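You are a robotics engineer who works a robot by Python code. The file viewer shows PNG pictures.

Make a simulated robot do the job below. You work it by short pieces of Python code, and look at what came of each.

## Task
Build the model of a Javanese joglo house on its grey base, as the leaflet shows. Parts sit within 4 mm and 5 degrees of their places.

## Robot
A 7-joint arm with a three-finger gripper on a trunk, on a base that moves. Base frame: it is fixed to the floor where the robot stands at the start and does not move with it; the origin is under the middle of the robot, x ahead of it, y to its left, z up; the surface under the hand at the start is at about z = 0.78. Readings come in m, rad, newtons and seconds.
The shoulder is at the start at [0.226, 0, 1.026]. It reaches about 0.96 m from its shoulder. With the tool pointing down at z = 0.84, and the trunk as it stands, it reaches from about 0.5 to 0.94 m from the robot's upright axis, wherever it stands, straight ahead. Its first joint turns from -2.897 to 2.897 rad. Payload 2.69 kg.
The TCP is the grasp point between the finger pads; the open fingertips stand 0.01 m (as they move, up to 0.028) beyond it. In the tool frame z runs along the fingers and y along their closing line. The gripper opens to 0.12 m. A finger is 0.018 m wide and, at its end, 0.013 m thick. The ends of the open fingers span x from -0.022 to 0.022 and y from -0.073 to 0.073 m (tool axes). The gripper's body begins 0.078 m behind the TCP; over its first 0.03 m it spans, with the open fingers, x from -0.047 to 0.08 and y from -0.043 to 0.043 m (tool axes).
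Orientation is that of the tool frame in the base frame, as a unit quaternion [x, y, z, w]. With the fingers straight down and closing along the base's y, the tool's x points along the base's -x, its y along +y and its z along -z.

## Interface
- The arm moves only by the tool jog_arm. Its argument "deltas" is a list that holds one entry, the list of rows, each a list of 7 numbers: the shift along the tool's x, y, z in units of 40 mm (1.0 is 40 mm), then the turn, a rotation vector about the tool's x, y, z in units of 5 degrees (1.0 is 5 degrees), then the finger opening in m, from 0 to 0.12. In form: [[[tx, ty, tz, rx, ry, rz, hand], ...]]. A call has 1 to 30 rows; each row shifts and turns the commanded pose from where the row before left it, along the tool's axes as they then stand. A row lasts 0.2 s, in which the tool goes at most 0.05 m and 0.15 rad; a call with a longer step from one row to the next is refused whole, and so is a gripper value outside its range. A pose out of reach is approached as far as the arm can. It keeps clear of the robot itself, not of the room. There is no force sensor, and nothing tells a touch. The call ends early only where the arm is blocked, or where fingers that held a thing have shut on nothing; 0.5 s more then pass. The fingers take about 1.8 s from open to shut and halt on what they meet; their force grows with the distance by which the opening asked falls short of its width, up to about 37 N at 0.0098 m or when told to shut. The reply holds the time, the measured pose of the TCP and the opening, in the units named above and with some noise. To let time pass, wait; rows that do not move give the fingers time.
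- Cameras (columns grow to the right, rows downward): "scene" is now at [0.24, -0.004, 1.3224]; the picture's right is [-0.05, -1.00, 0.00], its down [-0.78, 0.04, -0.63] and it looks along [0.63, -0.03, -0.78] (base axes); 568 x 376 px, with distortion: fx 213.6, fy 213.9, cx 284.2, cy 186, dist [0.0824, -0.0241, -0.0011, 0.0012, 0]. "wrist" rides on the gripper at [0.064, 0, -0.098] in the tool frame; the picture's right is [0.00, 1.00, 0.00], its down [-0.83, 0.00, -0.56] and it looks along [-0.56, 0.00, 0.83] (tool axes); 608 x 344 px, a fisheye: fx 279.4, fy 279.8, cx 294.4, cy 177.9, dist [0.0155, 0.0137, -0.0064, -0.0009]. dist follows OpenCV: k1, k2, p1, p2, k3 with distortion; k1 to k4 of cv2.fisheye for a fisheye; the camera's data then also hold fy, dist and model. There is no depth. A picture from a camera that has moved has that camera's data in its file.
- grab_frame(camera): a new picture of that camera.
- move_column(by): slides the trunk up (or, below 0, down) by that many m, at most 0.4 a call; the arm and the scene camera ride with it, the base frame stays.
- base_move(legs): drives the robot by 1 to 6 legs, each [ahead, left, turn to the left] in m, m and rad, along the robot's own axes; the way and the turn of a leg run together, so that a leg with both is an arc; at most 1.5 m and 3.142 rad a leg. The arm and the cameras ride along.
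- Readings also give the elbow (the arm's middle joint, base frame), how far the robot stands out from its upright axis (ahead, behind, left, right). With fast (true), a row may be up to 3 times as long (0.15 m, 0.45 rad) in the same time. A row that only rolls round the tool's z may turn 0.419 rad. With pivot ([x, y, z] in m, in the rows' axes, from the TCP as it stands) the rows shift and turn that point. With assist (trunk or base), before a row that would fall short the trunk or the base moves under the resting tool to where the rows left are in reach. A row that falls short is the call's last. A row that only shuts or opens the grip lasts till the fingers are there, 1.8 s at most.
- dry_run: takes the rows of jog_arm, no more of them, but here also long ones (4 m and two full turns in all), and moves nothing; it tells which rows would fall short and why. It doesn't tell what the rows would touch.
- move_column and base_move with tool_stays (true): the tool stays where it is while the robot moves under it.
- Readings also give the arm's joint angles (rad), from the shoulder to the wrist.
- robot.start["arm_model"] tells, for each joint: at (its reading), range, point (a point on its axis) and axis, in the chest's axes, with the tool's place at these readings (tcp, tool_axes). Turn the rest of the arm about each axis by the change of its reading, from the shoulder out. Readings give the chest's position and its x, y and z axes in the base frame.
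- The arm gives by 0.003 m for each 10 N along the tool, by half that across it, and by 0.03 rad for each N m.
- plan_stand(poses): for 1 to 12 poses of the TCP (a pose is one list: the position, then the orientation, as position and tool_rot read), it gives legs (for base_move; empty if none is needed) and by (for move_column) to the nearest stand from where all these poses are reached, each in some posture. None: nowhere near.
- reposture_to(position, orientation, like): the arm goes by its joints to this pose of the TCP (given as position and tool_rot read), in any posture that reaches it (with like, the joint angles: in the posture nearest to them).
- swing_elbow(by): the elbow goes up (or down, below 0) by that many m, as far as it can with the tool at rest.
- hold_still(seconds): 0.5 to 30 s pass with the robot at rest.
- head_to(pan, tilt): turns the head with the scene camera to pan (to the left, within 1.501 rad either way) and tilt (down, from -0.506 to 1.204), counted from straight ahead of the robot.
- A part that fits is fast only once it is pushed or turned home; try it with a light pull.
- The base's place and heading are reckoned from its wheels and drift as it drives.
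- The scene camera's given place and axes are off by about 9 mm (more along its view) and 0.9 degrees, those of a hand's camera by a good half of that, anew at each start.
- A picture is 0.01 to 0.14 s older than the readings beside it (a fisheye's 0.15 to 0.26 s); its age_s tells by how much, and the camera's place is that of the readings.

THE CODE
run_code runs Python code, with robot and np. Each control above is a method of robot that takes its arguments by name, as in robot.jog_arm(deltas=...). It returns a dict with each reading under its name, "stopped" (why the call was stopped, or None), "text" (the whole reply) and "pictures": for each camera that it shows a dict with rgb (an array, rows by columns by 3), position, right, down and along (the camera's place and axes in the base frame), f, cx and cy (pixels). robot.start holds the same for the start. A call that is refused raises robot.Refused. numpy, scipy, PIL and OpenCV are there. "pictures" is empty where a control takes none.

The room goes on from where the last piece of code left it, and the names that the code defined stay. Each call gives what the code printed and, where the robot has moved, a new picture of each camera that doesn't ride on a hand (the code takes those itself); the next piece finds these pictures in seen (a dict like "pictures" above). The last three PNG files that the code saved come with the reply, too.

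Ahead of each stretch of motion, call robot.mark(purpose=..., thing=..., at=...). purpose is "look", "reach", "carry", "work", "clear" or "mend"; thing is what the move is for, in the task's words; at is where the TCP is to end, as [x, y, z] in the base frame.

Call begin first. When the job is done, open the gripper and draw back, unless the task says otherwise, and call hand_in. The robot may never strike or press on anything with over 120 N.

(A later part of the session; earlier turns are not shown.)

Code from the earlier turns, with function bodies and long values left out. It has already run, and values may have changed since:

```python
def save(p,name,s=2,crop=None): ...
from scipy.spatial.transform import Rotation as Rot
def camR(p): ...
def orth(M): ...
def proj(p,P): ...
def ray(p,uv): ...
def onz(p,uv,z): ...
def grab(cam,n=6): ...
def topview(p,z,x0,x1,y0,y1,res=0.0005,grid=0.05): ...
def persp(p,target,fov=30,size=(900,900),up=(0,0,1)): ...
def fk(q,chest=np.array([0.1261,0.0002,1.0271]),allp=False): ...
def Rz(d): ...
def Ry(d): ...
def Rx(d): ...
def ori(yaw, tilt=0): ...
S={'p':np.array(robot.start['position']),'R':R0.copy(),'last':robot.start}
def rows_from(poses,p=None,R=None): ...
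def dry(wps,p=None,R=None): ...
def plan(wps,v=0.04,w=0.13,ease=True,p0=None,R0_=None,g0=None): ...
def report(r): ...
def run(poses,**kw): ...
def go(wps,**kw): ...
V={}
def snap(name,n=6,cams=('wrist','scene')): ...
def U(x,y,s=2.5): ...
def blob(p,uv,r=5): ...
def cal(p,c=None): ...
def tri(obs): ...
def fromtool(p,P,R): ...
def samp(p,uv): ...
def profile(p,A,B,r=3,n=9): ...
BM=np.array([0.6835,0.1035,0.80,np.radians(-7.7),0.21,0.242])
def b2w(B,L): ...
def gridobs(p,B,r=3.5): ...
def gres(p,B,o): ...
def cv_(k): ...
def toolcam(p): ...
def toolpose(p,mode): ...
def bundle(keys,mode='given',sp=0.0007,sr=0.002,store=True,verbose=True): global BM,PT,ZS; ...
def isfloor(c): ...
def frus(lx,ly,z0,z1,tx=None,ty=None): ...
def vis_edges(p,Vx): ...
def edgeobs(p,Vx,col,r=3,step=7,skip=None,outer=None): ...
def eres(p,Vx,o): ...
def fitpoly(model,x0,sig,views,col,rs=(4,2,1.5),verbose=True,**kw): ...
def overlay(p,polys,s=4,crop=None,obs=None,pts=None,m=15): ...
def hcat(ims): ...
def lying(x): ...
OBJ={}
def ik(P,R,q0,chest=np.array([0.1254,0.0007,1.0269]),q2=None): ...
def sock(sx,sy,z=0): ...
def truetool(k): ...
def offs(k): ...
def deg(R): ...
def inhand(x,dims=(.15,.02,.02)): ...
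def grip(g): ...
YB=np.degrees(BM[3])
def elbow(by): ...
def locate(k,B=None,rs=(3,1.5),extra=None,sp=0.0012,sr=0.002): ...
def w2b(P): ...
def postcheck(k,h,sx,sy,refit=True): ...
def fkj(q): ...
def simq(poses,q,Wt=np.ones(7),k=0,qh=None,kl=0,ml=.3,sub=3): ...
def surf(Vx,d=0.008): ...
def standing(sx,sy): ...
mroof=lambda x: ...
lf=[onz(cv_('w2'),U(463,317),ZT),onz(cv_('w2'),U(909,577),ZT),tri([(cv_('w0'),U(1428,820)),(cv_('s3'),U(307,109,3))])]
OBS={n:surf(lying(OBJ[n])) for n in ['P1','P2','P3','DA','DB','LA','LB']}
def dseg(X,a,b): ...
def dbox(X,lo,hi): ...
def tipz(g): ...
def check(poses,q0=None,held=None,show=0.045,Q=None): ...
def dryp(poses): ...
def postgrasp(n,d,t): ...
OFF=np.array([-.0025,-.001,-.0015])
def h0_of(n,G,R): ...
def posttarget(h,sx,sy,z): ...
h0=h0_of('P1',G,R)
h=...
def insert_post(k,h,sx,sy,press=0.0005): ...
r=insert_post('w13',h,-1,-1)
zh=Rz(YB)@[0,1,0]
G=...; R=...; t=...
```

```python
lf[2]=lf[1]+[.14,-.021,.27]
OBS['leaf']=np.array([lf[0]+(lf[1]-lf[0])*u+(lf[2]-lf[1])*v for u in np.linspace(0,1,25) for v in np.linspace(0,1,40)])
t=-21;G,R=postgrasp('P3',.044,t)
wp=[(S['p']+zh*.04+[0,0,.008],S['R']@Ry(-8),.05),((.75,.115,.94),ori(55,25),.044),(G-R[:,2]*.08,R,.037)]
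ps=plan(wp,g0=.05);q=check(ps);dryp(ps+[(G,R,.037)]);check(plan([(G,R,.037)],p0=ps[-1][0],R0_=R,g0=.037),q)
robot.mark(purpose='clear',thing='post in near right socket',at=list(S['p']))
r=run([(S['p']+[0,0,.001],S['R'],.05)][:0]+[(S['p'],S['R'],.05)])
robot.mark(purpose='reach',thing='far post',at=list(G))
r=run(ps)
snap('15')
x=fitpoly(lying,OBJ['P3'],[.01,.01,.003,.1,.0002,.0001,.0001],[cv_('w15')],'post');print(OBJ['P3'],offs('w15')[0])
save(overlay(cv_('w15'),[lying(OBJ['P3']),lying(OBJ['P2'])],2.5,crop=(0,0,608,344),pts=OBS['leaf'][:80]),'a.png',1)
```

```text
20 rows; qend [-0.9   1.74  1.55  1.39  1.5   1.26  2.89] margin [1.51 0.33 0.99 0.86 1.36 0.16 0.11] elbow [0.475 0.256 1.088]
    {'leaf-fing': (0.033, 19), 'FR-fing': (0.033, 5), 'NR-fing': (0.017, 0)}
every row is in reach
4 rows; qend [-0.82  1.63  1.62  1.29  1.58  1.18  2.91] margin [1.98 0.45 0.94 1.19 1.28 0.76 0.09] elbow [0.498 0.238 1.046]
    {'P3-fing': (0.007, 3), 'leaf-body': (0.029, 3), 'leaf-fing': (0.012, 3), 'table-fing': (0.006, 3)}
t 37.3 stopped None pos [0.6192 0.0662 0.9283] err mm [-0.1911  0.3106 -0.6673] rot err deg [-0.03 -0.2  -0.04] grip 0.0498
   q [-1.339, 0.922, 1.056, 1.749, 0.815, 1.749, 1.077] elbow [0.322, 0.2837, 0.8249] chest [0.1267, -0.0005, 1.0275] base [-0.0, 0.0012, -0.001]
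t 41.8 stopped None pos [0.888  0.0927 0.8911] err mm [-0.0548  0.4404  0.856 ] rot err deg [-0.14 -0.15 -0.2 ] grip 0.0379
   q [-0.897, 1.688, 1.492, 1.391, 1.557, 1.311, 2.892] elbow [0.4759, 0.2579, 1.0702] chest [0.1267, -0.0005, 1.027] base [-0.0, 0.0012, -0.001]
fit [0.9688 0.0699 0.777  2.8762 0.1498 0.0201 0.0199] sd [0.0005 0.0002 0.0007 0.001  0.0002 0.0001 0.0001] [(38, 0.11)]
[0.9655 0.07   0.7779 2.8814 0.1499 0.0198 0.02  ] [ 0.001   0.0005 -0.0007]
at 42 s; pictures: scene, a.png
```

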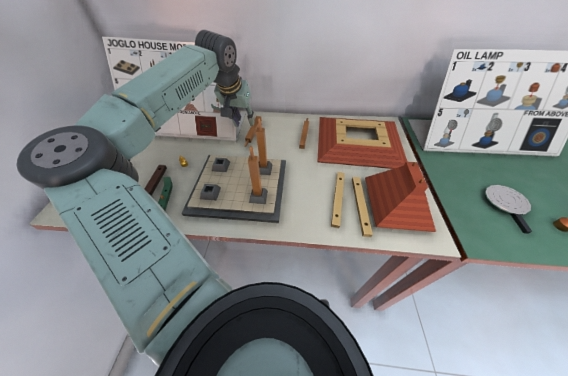

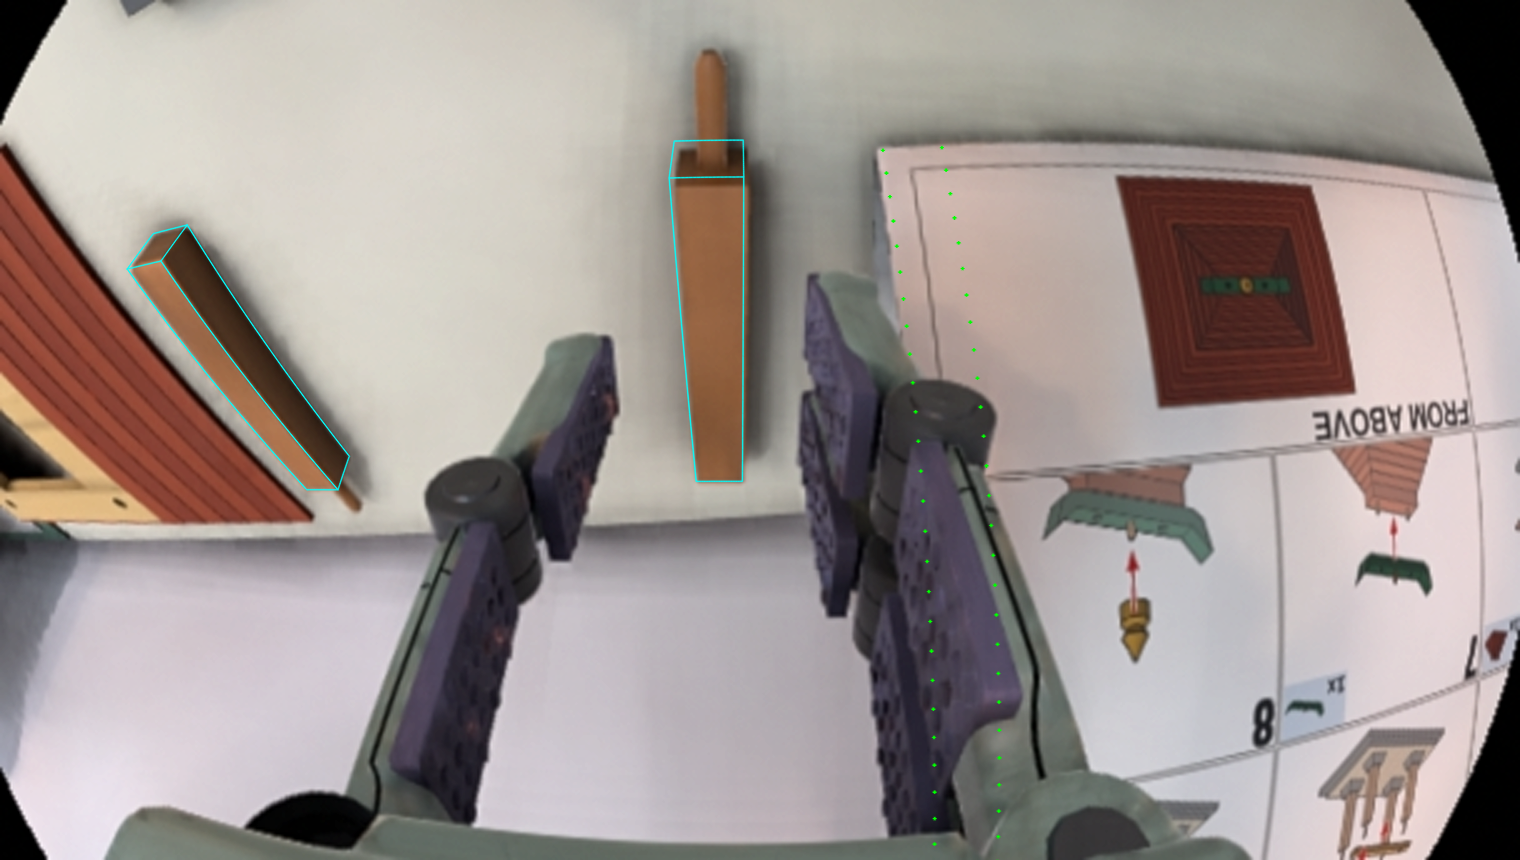

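```python
del OBS['P3']
OBJ['P3'][:4]=[.9678+OFF[0],.0696+OFF[1],.7772,2.877]
G,R=postgrasp('P3',.044,t);G[2]-=.0006
r=run(plan([(G-R[:,2]*.035,R,.037),(G,R,.037,.02)])+[(G,R,.037),(G,R,0)])
snap('16',cams=('wrist',));h0=h0_of('P3',G,R);print(h0)
h=fitpoly(inhand,h0,[.003,.003,.003,.005,.005,.02],[toolcam(V['w16'])],'post')
T,Rp=posttarget(h,1,1,.033)
def heldboxes(h):
    Rh=Rot.from_rotvec(h[3:]).as_matrix();return [(h[:3]+Rh[:,0]*s-.01,h[:3]+Rh[:,0]*s+.01) for s in np.arange(-.065,.105,.015)]
ps=plan([(G+[-.025,0,.05],R,0),((.80,.115,.95),ori(25,18),0),(T+[0,0,.015],Rp,0),(T,Rp,0,.015)]);q=check(ps,held=heldboxes(h));dryp(ps+[(T-[0,0,.035],Rp,0)])
check(plan([(T-[0,0,.034],Rp,0)],p0=T,R0_=Rp,g0=0),q)
save(overlay(toolcam(V['w16']),[inhand(h)],2,crop=(0,0,608,344)),'a.png',1)
```

```text
t 43.9 stopped None pos [0.9174 0.0819 0.8154] err mm [ 2.0196 -1.9028  0.4424] rot err deg [-0.1  -0.15 -0.17] grip 0.0198
   q [-0.815, 1.59, 1.574, 1.285, 1.627, 1.213, 2.925] elbow [0.4987, 0.2399, 1.0334] chest [0.1267, -0.0005, 1.027] base [-0.0, 0.0012, -0.001]
[-0.0413  0.      0.044  -0.      0.3665  0.    ]
fit [-0.0385 -0.0002  0.0429 -0.0049  0.3749  0.0035] sd [0.0002 0.0001 0.0003 0.0044 0.0026 0.0009] [(45, 0.13)]
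21 rows; qend [-1.02  1.79  1.98  0.84  0.01  1.87  1.86] margin [ 1.84  0.28  0.59  0.67  1.25 -0.    0.1 ] elbow [0.439 0.285 1.091]
    {'base-held': (0.01, 20), 'leaf-fing': (0.018, 0), 'leaf-held': (0.018, 5), 'table-fing': (0.024, 0), 'table-held': (0.019, 0), 'FR-cam': (0.044, 4)}
every row is in reach
1 rows; qend [-1.02  1.74  2.    0.84  0.04  1.85  1.9 ] margin [1.85 0.42 0.56 0.81 2.83 0.16 1.1 ] elbow [0.441 0.287 1.075]
    {}
at 44 s; pictures: scene, a.png
```

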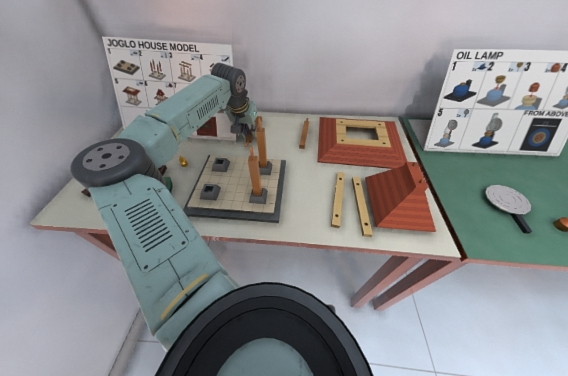

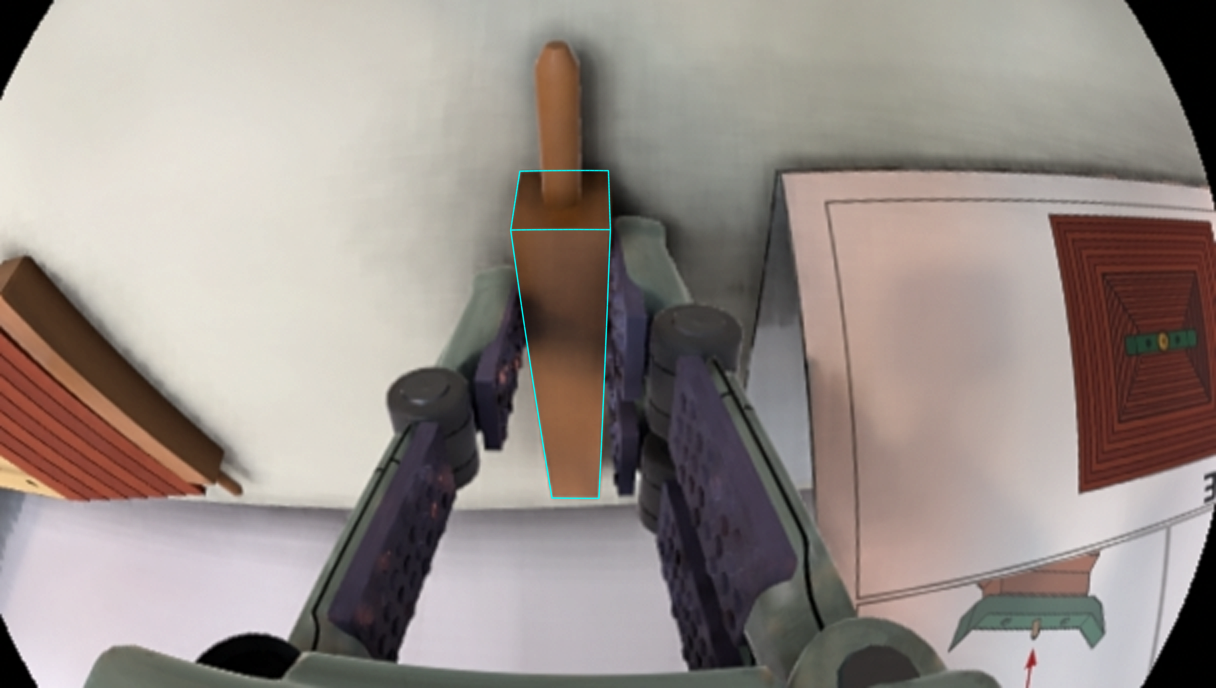

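```python
for mid in [((.79,.12,.94),ori(35,5)),((.78,.13,.95),ori(50,15)),((.80,.115,.93),ori(25,-5))]:
    ps=plan([(G+[-.06,0.005,.06],R,0),(*mid,0),(T+[0,0,.015],Rp,0),(T,Rp,0,.015)]);q=check(ps,held=heldboxes(h))
```

```text
23 rows; qend [-1.04  1.71  1.8   0.84  0.16  1.88  1.78] margin [1.82 0.32 0.76 0.77 1.25 0.08 0.12] elbow [0.435 0.292 1.071]
    {'base-held': (0.01, 22), 'leaf-fing': (0.019, 0), 'leaf-held': (0.016, 5), 'table-fing': (0.019, 0), 'table-held': (0.013, 0), 'FR-body': (0.038, 4), 'FR-cam': (0.03, 7), 'FR-held': (0.041, 9)}
23 rows; qend [-1.05  1.7   1.77  0.84  0.19  1.88  1.76] margin [1.82 0.31 0.8  0.79 1.25 0.09 0.12] elbow [0.435 0.293 1.067]
    {'base-held': (0.01, 22), 'leaf-fing': (0.019, 0), 'leaf-held': (0.017, 5), 'table-fing': (0.019, 0), 'table-held': (0.013, 0), 'FR-body': (0.039, 4), 'FR-cam': (0.033, 7), 'FR-held': (0.039, 11)}
23 rows; qend [-1.05  1.71  1.78  0.84  0.18  1.88  1.77] margin [1.82 0.32 0.78 0.78 1.25 0.08 0.12] elbow [0.435 0.293 1.068]
    {'base-held': (0.01, 22), 'leaf-fing': (0.02, 0), 'leaf-held': (0.012, 5), 'table-fing': (0.019, 0), 'table-held': (0.013, 0), 'FR-body': (0.035, 4), 'FR-cam': (0.025, 7)}
at 44 s; pictures: none, as the robot has not moved
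```

```python
ps=plan([(G+[-.05,0.003,.06],R,0),((.78,.13,.95),ori(50,15),0),(T+[0,0,.015],Rp,0),(T,Rp,0,.015)]);q=check(ps,held=heldboxes(h));dryp(ps)
robot.mark(purpose='carry',thing='post to far left socket',at=list(T-[0,0,.033]))
r=run(ps);snap('17');h,e,ax=postcheck('w17',h,1,1);save(V['w17'],'b.png',2)
```

```text
23 rows; qend [-1.05  1.7   1.77  0.84  0.19  1.88  1.76] margin [1.82 0.31 0.79 0.79 1.25 0.09 0.11] elbow [0.435 0.293 1.067]
    {'base-held': (0.01, 22), 'leaf-fing': (0.019, 0), 'leaf-held': (0.016, 6), 'table-fing': (0.02, 0), 'table-held': (0.015, 0), 'FR-cam': (0.031, 6), 'FR-held': (0.038, 10)}
every row is in reach
t 48.9 stopped None pos [0.7489 0.1908 0.9666] err mm [ 0.3892  0.0197 -0.8148] rot err deg [ 0.1  -0.25 -0.48] grip 0.0198
   q [-1.047, 1.543, 1.405, 0.833, 0.497, 1.943, 1.609] elbow [0.4381, 0.2923, 1.0225] chest [0.1269, -0.0001, 1.0264] base [-0.0, 0.0012, -0.001]
w17 n 25 [0, 8, 0, 4] d [ 0.5 -1.6 -1.7 -0.7  2.3  1.3] med 0.3 offs [-1.979  -0.0472  1.3186] [ 0.08 -0.19 -0.39]
fit [-0.0389 -0.0003  0.0434 -0.0069  0.3713  0.0035] sd [0.0002 0.     0.0002 0.004  0.0023 0.0008] [(43, 0.09)]
bottom-socket mm [ 0.7804  1.1514 35.2263] axis [-0.0035 -0.005   1.    ] yaw err -0.5
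at 49 s; pictures: scene, a.png, b.png
```

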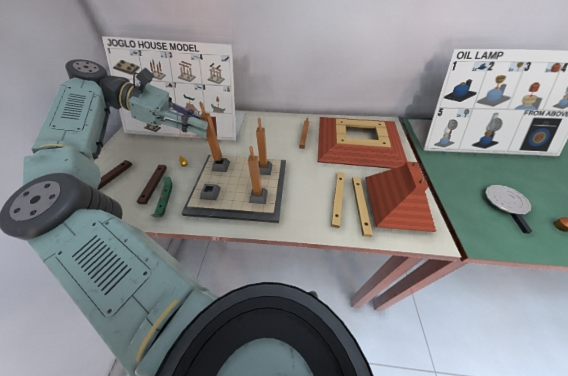

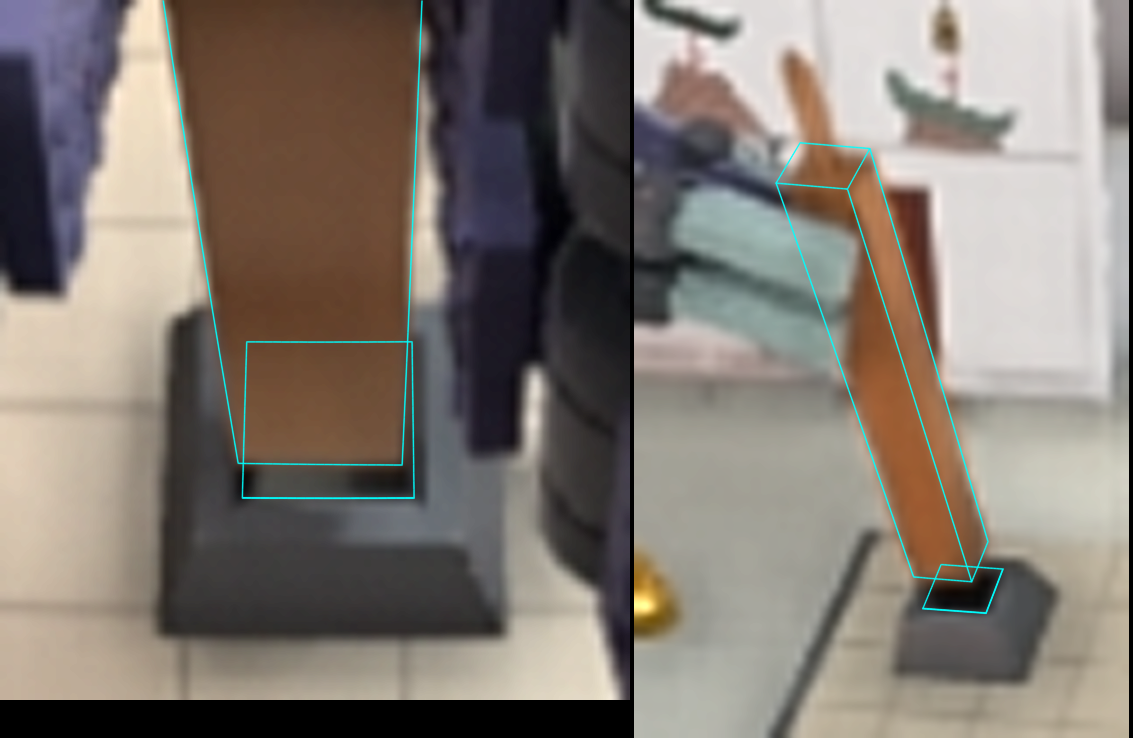

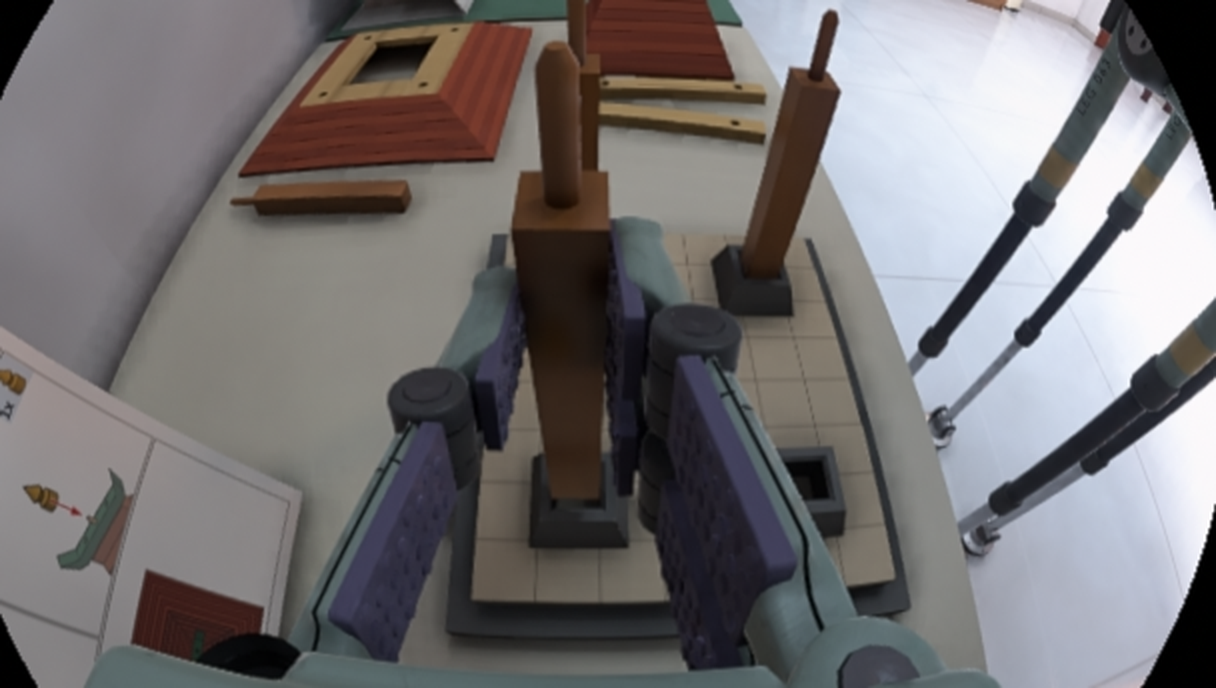

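```python
r=insert_post('w17',h,1,1)
snap('18');h2,e,ax=postcheck('w18',h,1,1)
OBS['FL']=standing(1,1)
for d,t in [(.003,0),(.012,4)]:
    G,R=postgrasp('P2',d,t);print(G)
    for mids in [[((.83,.17,.97),ori(90,35),.048),((.89,.02,.94),ori(125,10),.046)],[((.80,.17,1.03),ori(110,50),.048),((.88,0,.99),ori(150,25),.046)]]:
        wp=[(S['p']+zh*.04+[0,0,.012],S['R']@Ry(-8),.05)]+mids+[(G+[0,0,.08],R,.044),(G,R,.044)]
        ps=plan(wp,g0=.05);q=check(ps);dryp(ps)
```

```text
t 50.5 stopped None pos [0.7467 0.1918 0.9341] err mm [-1.2506  1.5066  2.5518] rot err deg [-0.25 -0.16 -0.17] grip 0.0198
   q [-1.058, 1.491, 1.419, 0.845, 0.529, 1.922, 1.641] elbow [0.432, 0.2955, 1.003] chest [0.1264, -0.0002, 1.0266] base [-0.0, 0.0012, -0.001]
w18 n 22 [0, 9, 0, 3] d [-0.4 -0.7  1.4 -0.3  1.8  1.1] med 0.5 offs [-2.0217  0.3545  1.278 ] [-0.19 -0.07 -0.26]
fit [-0.0388 -0.0002  0.0433 -0.0087  0.3725  0.0037] sd [0.0002 0.0001 0.0003 0.0041 0.0053 0.0009] [(38, 0.1)]
bottom-socket mm [-0.2969 -0.2429 -0.2354] axis [0.0025 0.0058 1.    ] yaw err 0.03
[ 0.9293 -0.1272  0.8095]
20 rows; qend [-0.05  1.69  1.97  0.5   1.16  1.5  -0.18] margin [1.83 0.19 0.6  0.36 1.7  0.04 1.26] elbow [ 0.586 -0.014  1.058]
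    {'P2-fing': (0.01, 19), 'LR-fing': (0.019, 19), 'table-fing': (0.006, 19), 'FR-fore': (0.029, 19), 'NR-upper': (0.017, 19), 'NR-elbow': (0.002, 19), 'NR-fore': (0.026, 19), 'FL-fing': (0.008, 3)}
every row is in reach
19 rows; qend [-0.06  1.66  1.83  0.5   1.3   1.53 -0.19] margin [1.65 0.12 0.73 0.39 1.57 0.04 1.29] elbow [ 0.587 -0.012  1.051]
    {'P2-fing': (0.01, 18), 'LR-fing': (0.019, 18), 'table-fing': (0.006, 18), 'FR-fore': (0.022, 18), 'NR-upper': (0.01, 18), 'NR-elbow': (-0.005, 18), 'NR-fore': (0.019, 18), 'FL-fing': (0.006, 3)}
every row is in reach
[ 0.9366 -0.1289  0.811 ]
20 rows; qend [-0.11  1.72  1.96  0.63  1.18  1.4  -0.24] margin [1.83 0.19 0.61 0.53 1.68 0.04 1.26] elbow [0.585 0.008 1.068]
    {'P2-fing': (0.01, 19), 'LR-fing': (0.02, 19), 'table-fing': (0.006, 19), 'FR-fore': (0.028, 19), 'NR-upper': (0.015, 19), 'NR-elbow': (0.0, 19), 'NR-fore': (0.023, 19), 'FL-fing': (0.007, 3)}
every row is in reach
19 rows; qend [-0.13  1.68  1.83  0.63  1.32  1.44 -0.26] margin [1.65 0.12 0.74 0.54 1.55 0.04 1.29] elbow [0.586 0.012 1.058]
    {'P2-fing': (0.01, 18), 'LR-fing': (0.02, 18), 'table-fing': (0.006, 18), 'FR-fore': (0.018, 18), 'NR-upper': (0.005, 18), 'NR-elbow': (-0.01, 18), 'NR-fore': (0.012, 18), 'FL-fing': (0.006, 3)}
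every row is in reach
at 51 s; pictures: scene, a.png
```

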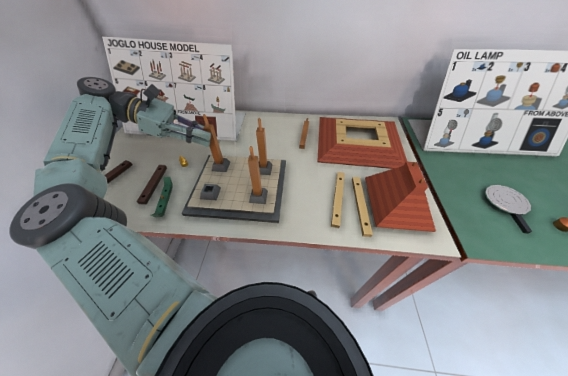

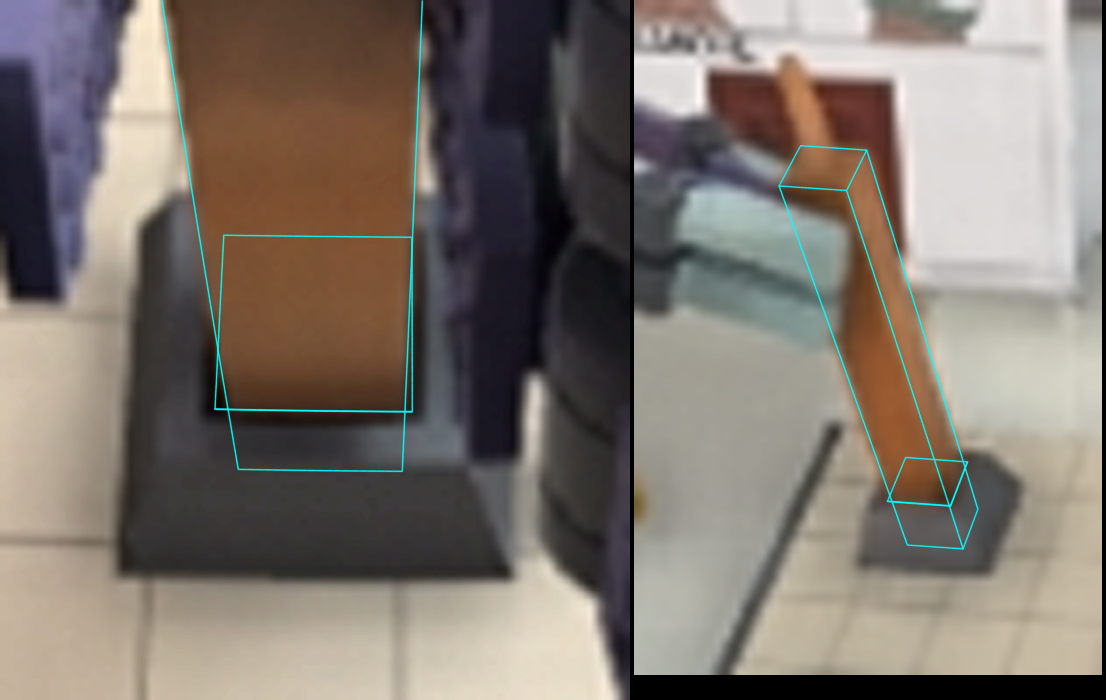

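```python
def simswing(q,by):
    q=np.array(q,float);P,R,J,pts=fkj(q);z0=pts[3][2];Q=[]
    for i in range(300):
        p,r,J,pts=fkj(q);n=np.linalg.svd(J)[2][-1]
        dz=(fkj(q+n*1e-4)[3][3][2]-pts[3][2])/1e-4
        if abs(pts[3][2]-z0)>=abs(by) or abs(dz)<.004: break
        q=q+n*np.sign(dz*by)*.02+np.linalg.pinv(J)@np.r_[P-p,Rot.from_matrix(R@r.T).as_rotvec()]
    print('swing',q.round(2),pts[3]);return q
G,R=postgrasp('P2',.003,0)
wp=[(S['p']+zh*.045+[0,0,.015],S['R']@Ry(-8),.05),((.83,.20,.975),ori(88,35),.048),((.89,.02,.945),ori(125,10),.046),(G+[-.005,0,.09],R,.044)]
ps=plan(wp,g0=.05);q=check(ps);dryp(ps)
q=simswing(q,.05)
q=check(plan([(G,R,.044)],p0=ps[-1][0],R0_=R,g0=.044),q,show=.07)
h=h0_of('P2',G,R);T,Rp=posttarget(h,-1,1,.033);print(T)
wp2=[(G+[-.005,0,.07],R,0),((.86,.05,.98),ori(130,20),0),((.77,.235,1.02),ori(95,65),0),((.67,.235,.97),ori(84,86),0),(T+[0,0,.012],Rp,0),(T-[0,0,.033],Rp,0)]
q=check(plan(wp2,p0=G,R0_=R,g0=0),q,held=heldboxes(h))
```

```text
18 rows; qend [-0.03  1.81  1.94  0.44  1.14  1.63 -0.16] margin [1.83 0.17 0.62 0.41 1.72 0.01 1.24] elbow [ 0.58  -0.023  1.099]
    {'NR-elbow': (0.041, 16), 'FL-fing': (0.017, 0)}
every row is in reach
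swing [0.15 1.94 3.   0.44 0.13 1.5  0.02] [ 0.5694 -0.0565  1.1247]
4 rows; qend [-0.01  1.76  2.28  0.5   0.86  1.43 -0.14] margin [2.83 0.28 0.09 0.43 2.01 0.5  2.86] elbow [ 0.584 -0.023  1.072]
    {'P2-fing': (0.01, 3), 'LR-fing': (0.019, 3), 'table-fing': (0.006, 3), 'FR-fore': (0.048, 3), 'NR-upper': (0.034, 3), 'NR-elbow': (0.019, 3), 'NR-fore': (0.043, 3)}
[0.639  0.2002 0.9188]
22 rows; qend [-1.38  1.27  1.53  1.18  0.32  1.9   1.65] margin [1.48 0.1  0.3  0.46 1.82 0.03 1.35] elbow [0.326 0.332 0.923]
    {'P2-fing': (0.006, 0), 'P2-held': (0.004, 0), 'DA-wrist': (0.043, 21), 'LR-fing': (0.04, 0), 'base-fing': (0.035, 21), 'base-held': (0.0, 21), 'green-wrist': (0.026, 21), 'green-body': (0.029, 21), 'table-fing': (0.026, 0), 'table-held': (0.024, 0), 'NR-upper': (0.043, 0), 'NR-elbow': (0.028, 0), 'FL-fing': (0.031, 11), 'FL-held': (0.038, 16)}
at 51 s; pictures: scene
```

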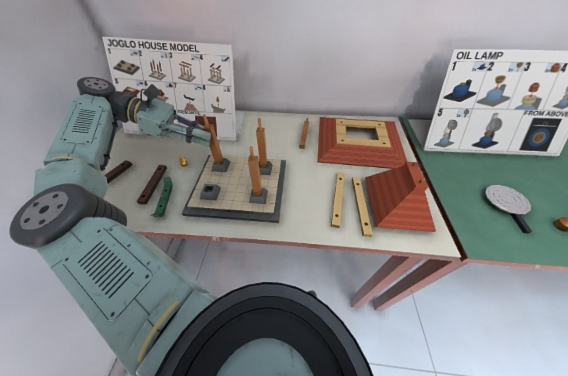

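```python
simq.__defaults__=(np.ones(7),0,None,2.5,.1,3)
G,R=postgrasp('P2',.0,0)
wp=[(S['p']+zh*.045+[0,0,.015],S['R']@Ry(-12),.05),((.83,.20,.975),ori(92,30),.048),((.885,.02,.95),ori(128,10),.046),(G+[-.005,0,.10],R,.044)]
ps=plan(wp,g0=.05);q=check(ps,show=.06);dryp(ps)
q=simswing(q,.03)
q=check(plan([(G,R,.044)],p0=ps[-1][0],R0_=R,g0=.044),q,show=.07)
```

```text
18 rows; qend [-0.03  1.85  2.07  0.47  1.    1.61 -0.15] margin [1.82 0.16 0.49 0.44 1.86 0.01 1.26] elbow [ 0.577 -0.02   1.112]
    {'NR-elbow': (0.052, 17), 'FL-fing': (0.015, 0)}
every row is in reach
swing [0.15 1.97 3.02 0.47 0.11 1.5  0.02] [ 0.5664 -0.0561  1.1349]
4 rows; qend [ 0.01  1.81  2.47  0.55  0.66  1.38 -0.12] margin [ 2.82  0.24 -0.01  0.47  2.2   0.51  2.88] elbow [ 0.582 -0.025  1.087]
    {'P2-fing': (0.01, 3), 'LR-fing': (0.02, 3), 'table-fing': (0.006, 3), 'FR-fore': (0.061, 3), 'NR-upper': (0.047, 3), 'NR-elbow': (0.032, 3), 'NR-fore': (0.056, 3)}
at 51 s; pictures: scene
```

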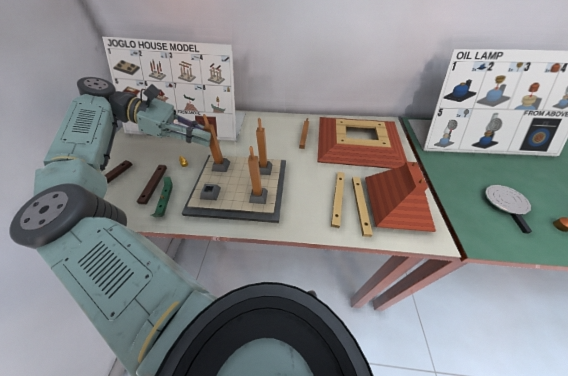

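```python
robot.mark(purpose='clear',thing='post in far left socket',at=list(S['p']))
r=run([(S['p']+[0,0,.0015],S['R'],.05)])
robot.mark(purpose='reach',thing='last post',at=list(G))
r=run(ps)
snap('19')
x=fitpoly(lying,OBJ['P2'],[.01,.01,.003,.1,.0002,.0001,.0001],[cv_('w19')],'post');print(OBJ['P2'],offs('w19')[0])
PV=lambda a,b:b2w(BM,frus(.02,.02,0,.15)+[a*.055,b*.07,0])
save(overlay(cv_('w19'),[lying(OBJ['P2']),PV(1,1),PV(1,-1),PV(-1,-1)],2.5,crop=(0,0,608,344)),'a.png',1)
q=check(plan([(G,R,.044)]),show=.07)
```

```text
t 51.3 stopped None pos [0.7473 0.1904 0.9326] err mm [-0.6506  0.1066 -0.4482] rot err deg [ 0.34 -0.19 -0.17] grip 0.0502
   q [-1.061, 1.492, 1.421, 0.853, 0.534, 1.916, 1.639] elbow [0.4349, 0.2969, 1.0022] chest [0.1268, -0.0001, 1.0264] base [-0.0, 0.0012, -0.001]
t 55.4 stopped None pos [ 0.9215 -0.1252  0.9072] err mm [ 0.1538  1.3693 -2.3   ] rot err deg [0.14 0.21 0.19] grip 0.0442
   q [-0.033, 1.831, 1.979, 0.461, 1.096, 1.634, -0.161] elbow [0.5783, -0.0192, 1.1048] chest [0.1269, -0.0001, 1.0265] base [-0.0, 0.0012, -0.001]
fit [ 0.9245 -0.128   0.7792 -0.2246  0.15    0.02    0.02  ] sd [0.0008 0.0002 0.0011 0.0008 0.0002 0.0001 0.0001] [(50, 0.12)]
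[ 0.9238 -0.1276  0.7779 -0.2276  0.15    0.02    0.02  ] [-0.0012 -0.0009 -0.0033]
4 rows; qend [-0.07  1.71  2.01  0.55  1.12  1.48 -0.2 ] margin [2.79 0.35 0.56 0.47 1.74 0.41 2.8 ] elbow [ 0.586 -0.007  1.064]
    {'P2-fing': (0.01, 3), 'LR-fing': (0.02, 3), 'table-fing': (0.006, 3), 'FR-fore': (0.031, 3), 'NR-upper': (0.018, 3), 'NR-elbow': (0.003, 3), 'NR-fore': (0.027, 3)}
at 55 s; pictures: scene, a.png
```

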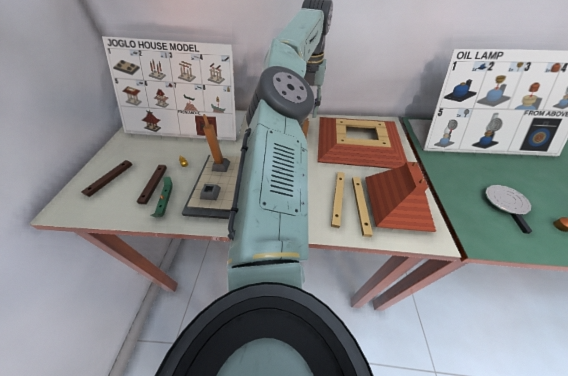

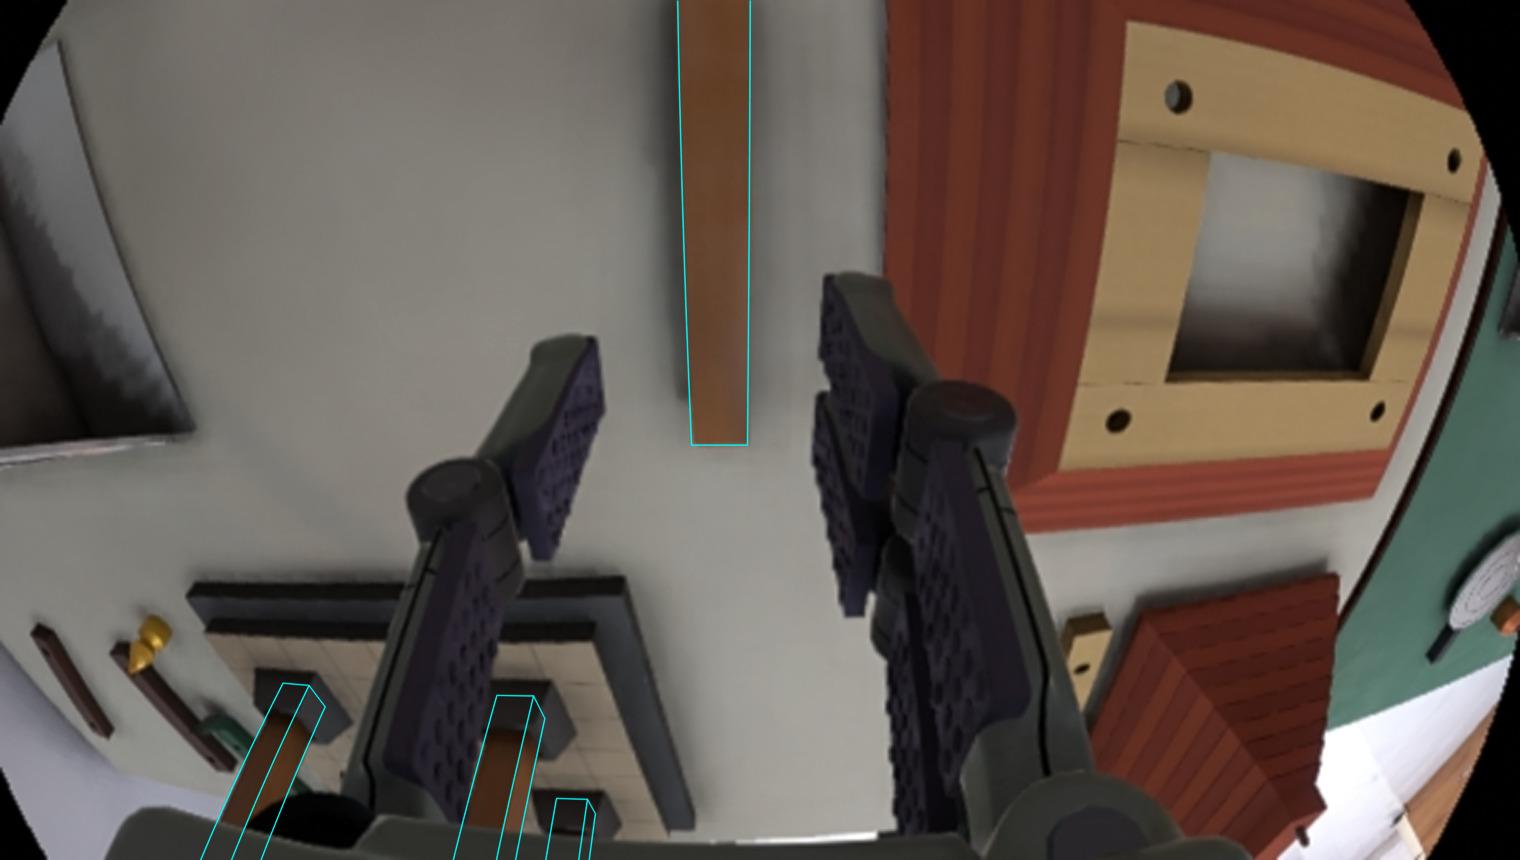

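```python
r=elbow(0.025)
snap('20')
x=fitpoly(lying,OBJ['P2'],[.01,.01,.003,.1,.0002,.0001,.0001],[cv_('w20')],'post');print(offs('w20')[0])
locate('w20',extra=[(lying(OBJ['P2']),'post')])
OFF=offs('w20')[0];G,R=postgrasp('P2',.0,0);print(G)
ps=plan([(G+[0,0,.035],R,.044),(G,R,.044,.02)]);q=check(ps,show=.07);dryp(ps)
```

```text
t 56.4 stopped None pos [ 0.9215 -0.1253  0.9076] err mm [ 0.1538  1.2693 -1.9   ] rot err deg [ 0.23 -0.03 -0.17] grip 0.0442
   q [0.002, 1.892, 2.283, 0.469, 0.805, 1.573, -0.122] elbow [0.5775, -0.0273, 1.1154] chest [0.1268, -0.0002, 1.0265] base [-0.0, 0.0012, -0.001]
fit [ 0.9247 -0.1272  0.7796 -0.2292  0.15    0.02    0.02  ] sd [0.0008 0.0002 0.0011 0.0008 0.0002 0.0001 0.0001] [(50, 0.08)]
[-0.0009 -0.0006 -0.0034]
w20 n 10 [0, 0, 0, 4, 23] d [ 0.2  0.   0.9 -2.4  2.3 -1.7] med 0.47 offs [-1.8114 -0.8983 -3.9945] [0.15 0.12 0.09]
[ 0.9257 -0.1267  0.812 ]
5 rows; qend [-0.03  1.79  2.3   0.56  0.83  1.41 -0.16] margin [2.84 0.29 0.26 0.46 2.04 0.47 2.85] elbow [ 0.583 -0.016  1.082]
    {'P2-fing': (0.011, 4), 'LR-fing': (0.02, 4), 'table-fing': (0.009, 4), 'FR-fore': (0.052, 4), 'NR-upper': (0.038, 4), 'NR-elbow': (0.023, 4), 'NR-fore': (0.047, 4)}
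every row is in reach
at 56 s; pictures: scene
```

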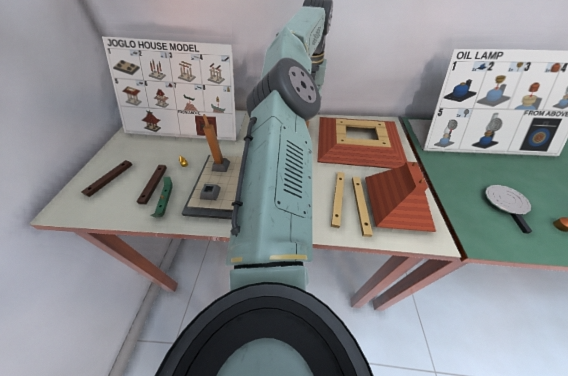

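```python
del OBS['P2']
r=run(ps+[(G,R,.044),(G,R,0)])
snap('21',cams=('wrist',));h0=h0_of('P2',G,R);print(h0)
h=fitpoly(inhand,h0,[.003,.003,.003,.005,.005,.02],[toolcam(V['w21'])],'post')
OFF=np.array([-.002,-.001,-.001])
T,Rp=posttarget(h,-1,1,.033);print(T)
wp2=[(G+[-.008,0,.09],R,0),((.86,.05,.985),ori(130,20),0),((.77,.24,1.02),ori(97,62),0),((.67,.24,.97),ori(85,85),0),(T+[0,0,.012],Rp,0),(T,Rp,0,.015)]
ps=plan(wp2);q=check(ps,held=heldboxes(h));dryp(ps)
check(plan([(T-[0,0,.034],Rp,0)],p0=T,R0_=Rp,g0=0),q)
save(overlay(toolcam(V['w21']),[inhand(h)],2,crop=(0,0,608,344)),'a.png',1)
```

```text
t 58.8 stopped None pos [ 0.9245 -0.127   0.8133] err mm [-1.1576 -0.329   1.3055] rot err deg [ 0.34 -0.04 -0.17] grip 0.02
   q [-0.051, 1.775, 2.197, 0.572, 0.932, 1.433, -0.182] elbow [0.5838, -0.0096, 1.0779] chest [0.1268, -0.0001, 1.0262] base [-0.0, 0.0012, -0.001]
[0.     0.     0.0201 0.     0.     0.    ]
fit [ 0.0011 -0.0002  0.0239  0.0001  0.0032  0.0053] sd [0.0005 0.0001 0.0002 0.0049 0.0035 0.0005] [(69, 0.1)]
[0.6389 0.204  0.9143]
22 rows; qend [-1.38  1.26  1.44  1.2   0.33  1.91  1.55] margin [1.48 0.06 0.38 0.52 1.94 0.04 1.45] elbow [0.325 0.332 0.923]
    {'LR-fing': (0.042, 0), 'base-held': (0.012, 21), 'table-fing': (0.029, 0), 'table-held': (0.023, 0), 'NR-upper': (0.042, 0), 'NR-elbow': (0.027, 0), 'FL-fing': (0.031, 11), 'FL-held': (0.04, 16)}
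every row is in reach
1 rows; qend [-1.37  1.23  1.46  1.16  0.38  1.93  1.61] margin [1.49 0.94 1.1  1.13 2.48 0.08 1.39] elbow [0.328 0.327 0.909]
    {'DA-fore': (0.04, 0), 'DA-wrist': (0.038, 0), 'base-fing': (0.03, 0), 'green-wrist': (0.021, 0), 'green-body': (0.023, 0), 'table-fore': (0.043, 0)}
at 59 s; pictures: scene, a.png
```

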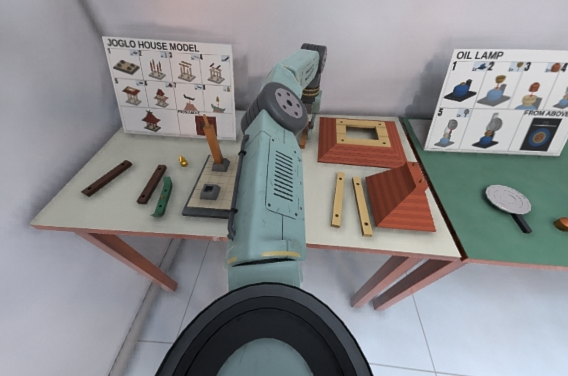

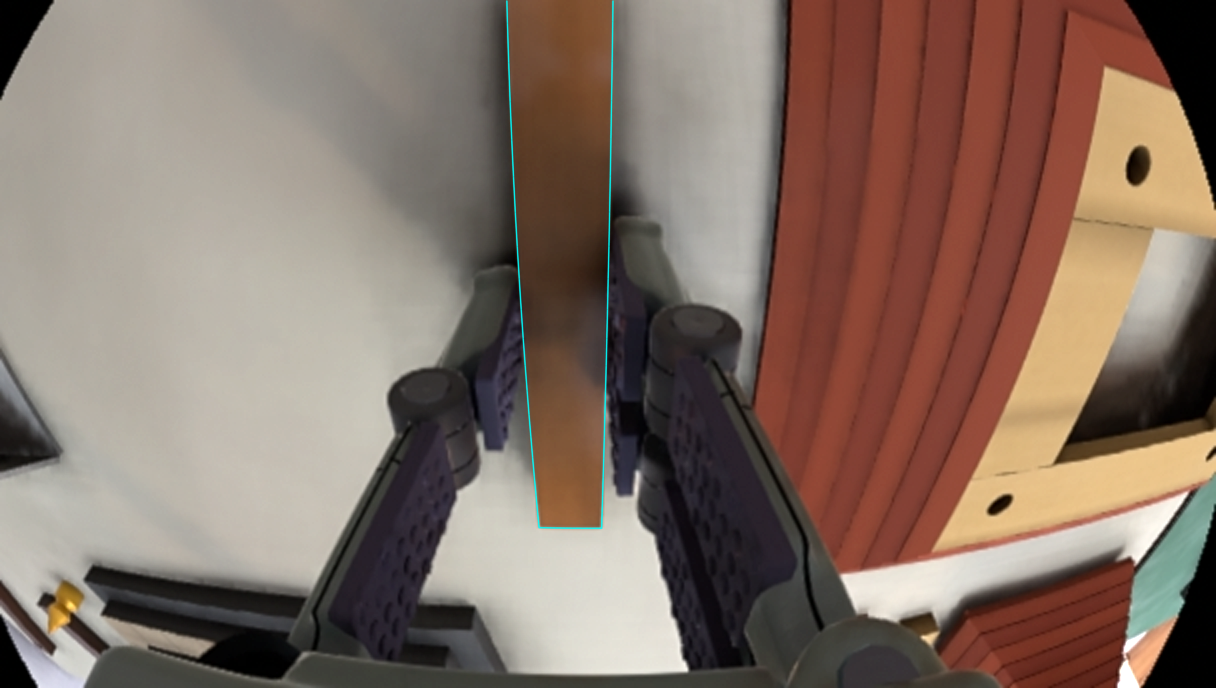

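```python
robot.mark(purpose='carry',thing='post to near left socket',at=list(T-[0,0,.033]))
r=run(ps);snap('22');h,e,ax=postcheck('w22',h,-1,1);save(V['w22'],'b.png',2)
check(plan([(T-[0,0,.034],Rp,0)]))
```

```text
t 63.6 stopped None pos [0.6388 0.208  0.9147] err mm [-0.0713  3.9994  0.4181] rot err deg [ 0.06 -0.36 -0.06] grip 0.02
   q [-1.363, 1.189, 1.307, 1.192, 0.426, 1.951, 1.48] elbow [0.3284, 0.3235, 0.9025] chest [0.1251, 0.0007, 1.0271] base [-0.0, 0.0012, -0.001]
w22 n 17 [0, 9, 3, 2] d [-0.9 -2.   0.7 -0.3  3.2  1.2] med 0.61 offs [-1.8492  1.6595  0.72  ] [ 0.08 -0.28 -0.1 ]
fit [ 0.0011 -0.0002  0.0249 -0.0001  0.0061  0.0044] sd [0.001  0.0001 0.0003 0.005  0.0052 0.0006] [(57, 0.15)]
bottom-socket mm [ 0.2673  1.6195 34.6704] axis [-0.0036  0.0013  1.    ] yaw err -0.11
1 rows; qend [-1.36  1.15  1.35  1.16  0.46  1.96  1.54] margin [1.5  1.01 1.22 1.13 2.4  0.05 1.46] elbow [0.33  0.318 0.889]
    {'DA-fore': (0.036, 0), 'DA-wrist': (0.038, 0), 'base-fing': (0.03, 0), 'green-wrist': (0.021, 0), 'green-body': (0.023, 0), 'table-fore': (0.04, 0)}
at 64 s; pictures: scene, a.png, b.png
```

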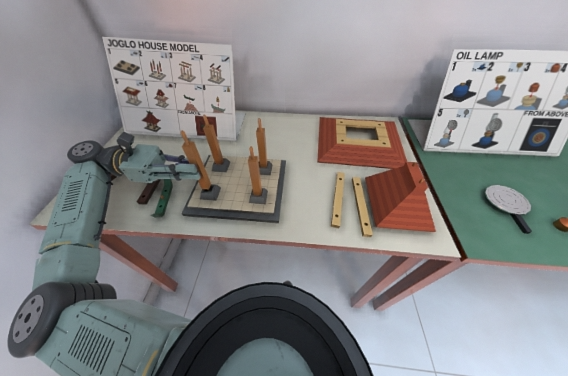

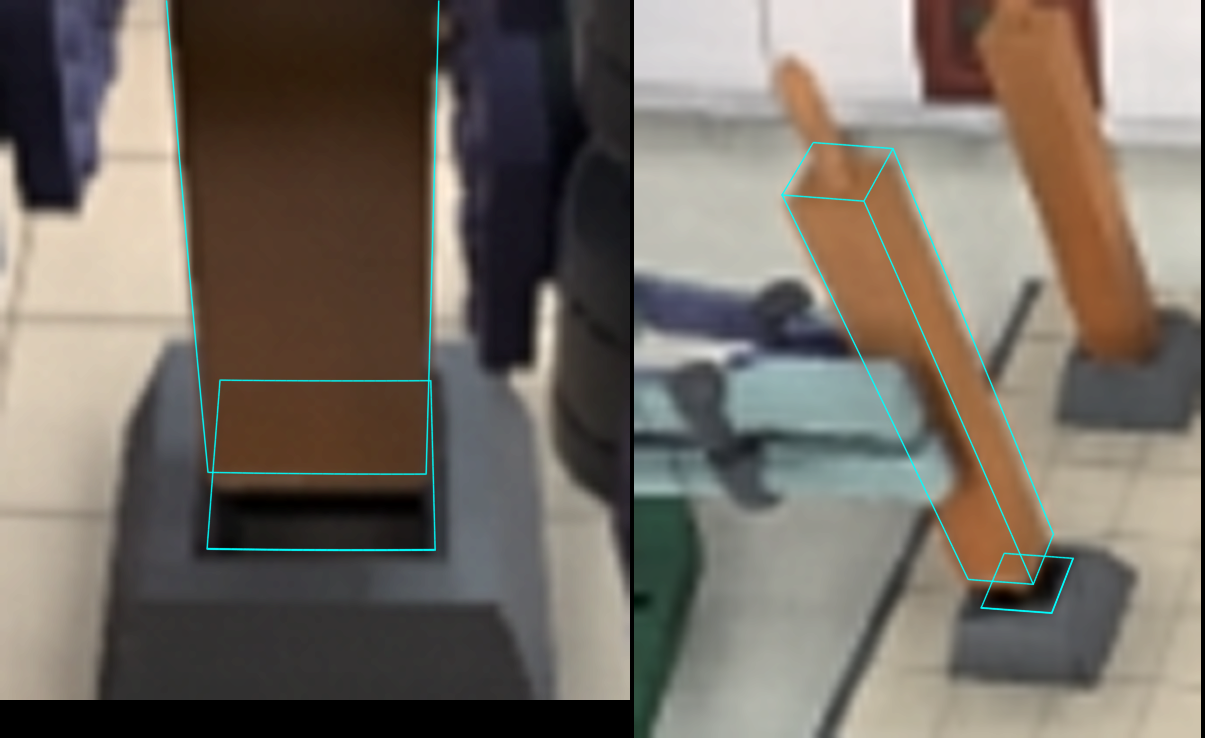

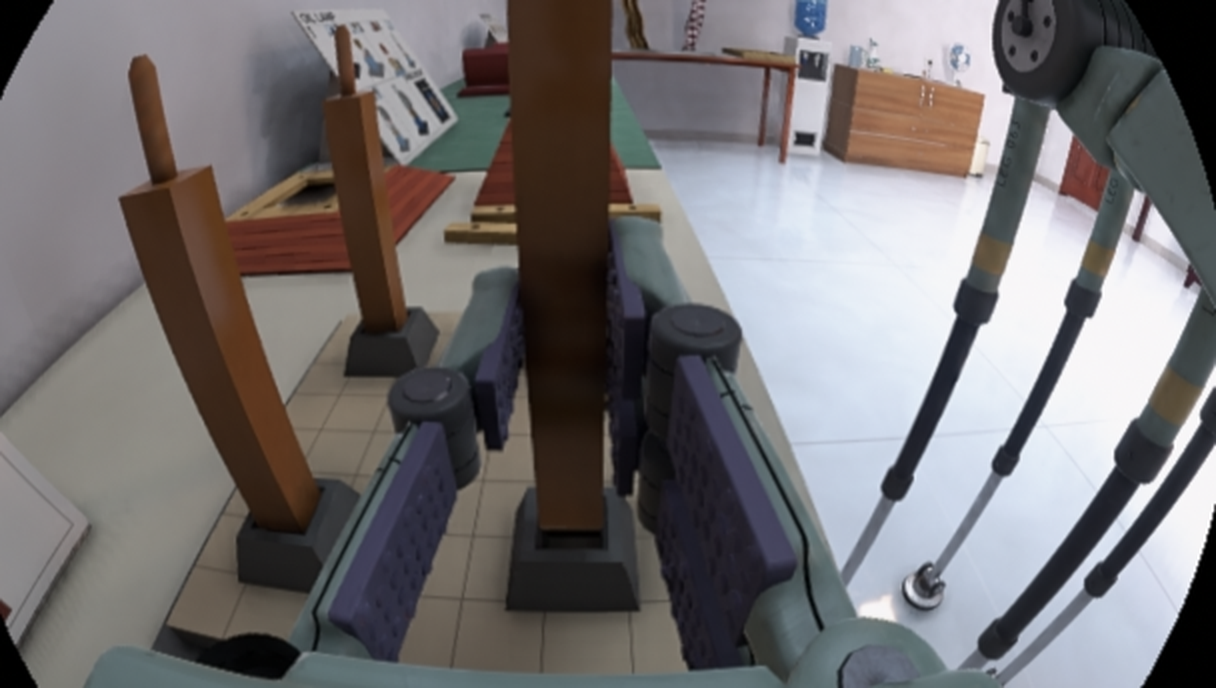

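```python
h21=np.array([0.0011,-0.0002,0.0239,0.0001,0.0032,0.0053])
h=fitpoly(inhand,h21+[-.001,0,0,0,0,0],[.002,.001,.001,.005,.004,.01],[toolcam(V['w22'])],'post')
h,e,ax=postcheck('w22',h,-1,1,refit=False)
locate('s22',sp=.001,sr=.001,rs=(1.5,1))
pm=lambda a,b:(lambda x:b2w(BM,frus(.02,.02,0,.15)@Rot.from_rotvec([x[3],x[4],0]).as_matrix().T+[a*.055+x[0],b*.07+x[1],x[2]]))
x=fitpoly(pm(-1,1),[0,.002,.033,0,0],[.0003,.005,.001,.002,.002],[cv_('s22')],'post')
for a,b in [(1,1),(1,-1),(-1,-1)]: fitpoly(pm(a,b),[0,0,0,0,0],[.0003,.005,.001,.002,.002],[cv_('s22')],'post')
save(hcat([V[k]['rgb'][220:290,250:320] for k in ['w21','w22']]),'b.png',8)
```

```text
fit [-0.0045 -0.0002  0.0247 -0.0002  0.0023  0.0039] sd [0.0005 0.0001 0.0003 0.0049 0.0033 0.0006] [(60, 0.11)]
w22 n 17 [0, 9, 3, 2] d [-0.9 -2.   0.7 -0.3  3.2  1.2] med 0.61 offs [-1.8492  1.6595  0.72  ] [ 0.08 -0.28 -0.1 ]
bottom-socket mm [ 0.3127  2.1368 29.0116] axis [-0.0036 -0.0025  1.    ] yaw err -0.11
s22 n 33 [2, 4, 0, 4] d [ 0.2  0.  -0.1  0.2 -0.2 -0.1] med 0.53 offs [-320.5937 -216.4423  297.339 ] [14.45 12.09 94.29]
fit [-0.0001  0.0031  0.0314  0.0008 -0.0003] sd [0.0003 0.0004 0.0007 0.0019 0.002 ] [(13, 0.11)]
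fit [-0.      0.0006  0.     -0.0001 -0.    ] sd [0.0003 0.0004 0.001  0.002  0.002 ] [(10, 0.07)]
fit [0.     0.0002 0.0003 0.0007 0.0003] sd [0.0003 0.0005 0.0007 0.002  0.002 ] [(10, 0.22)]
fit [ 0.      0.0001  0.0003 -0.0002  0.0001] sd [0.0003 0.0004 0.0006 0.0019 0.002 ] [(10, 0.08)]
at 64 s; pictures: a.png, b.png
```

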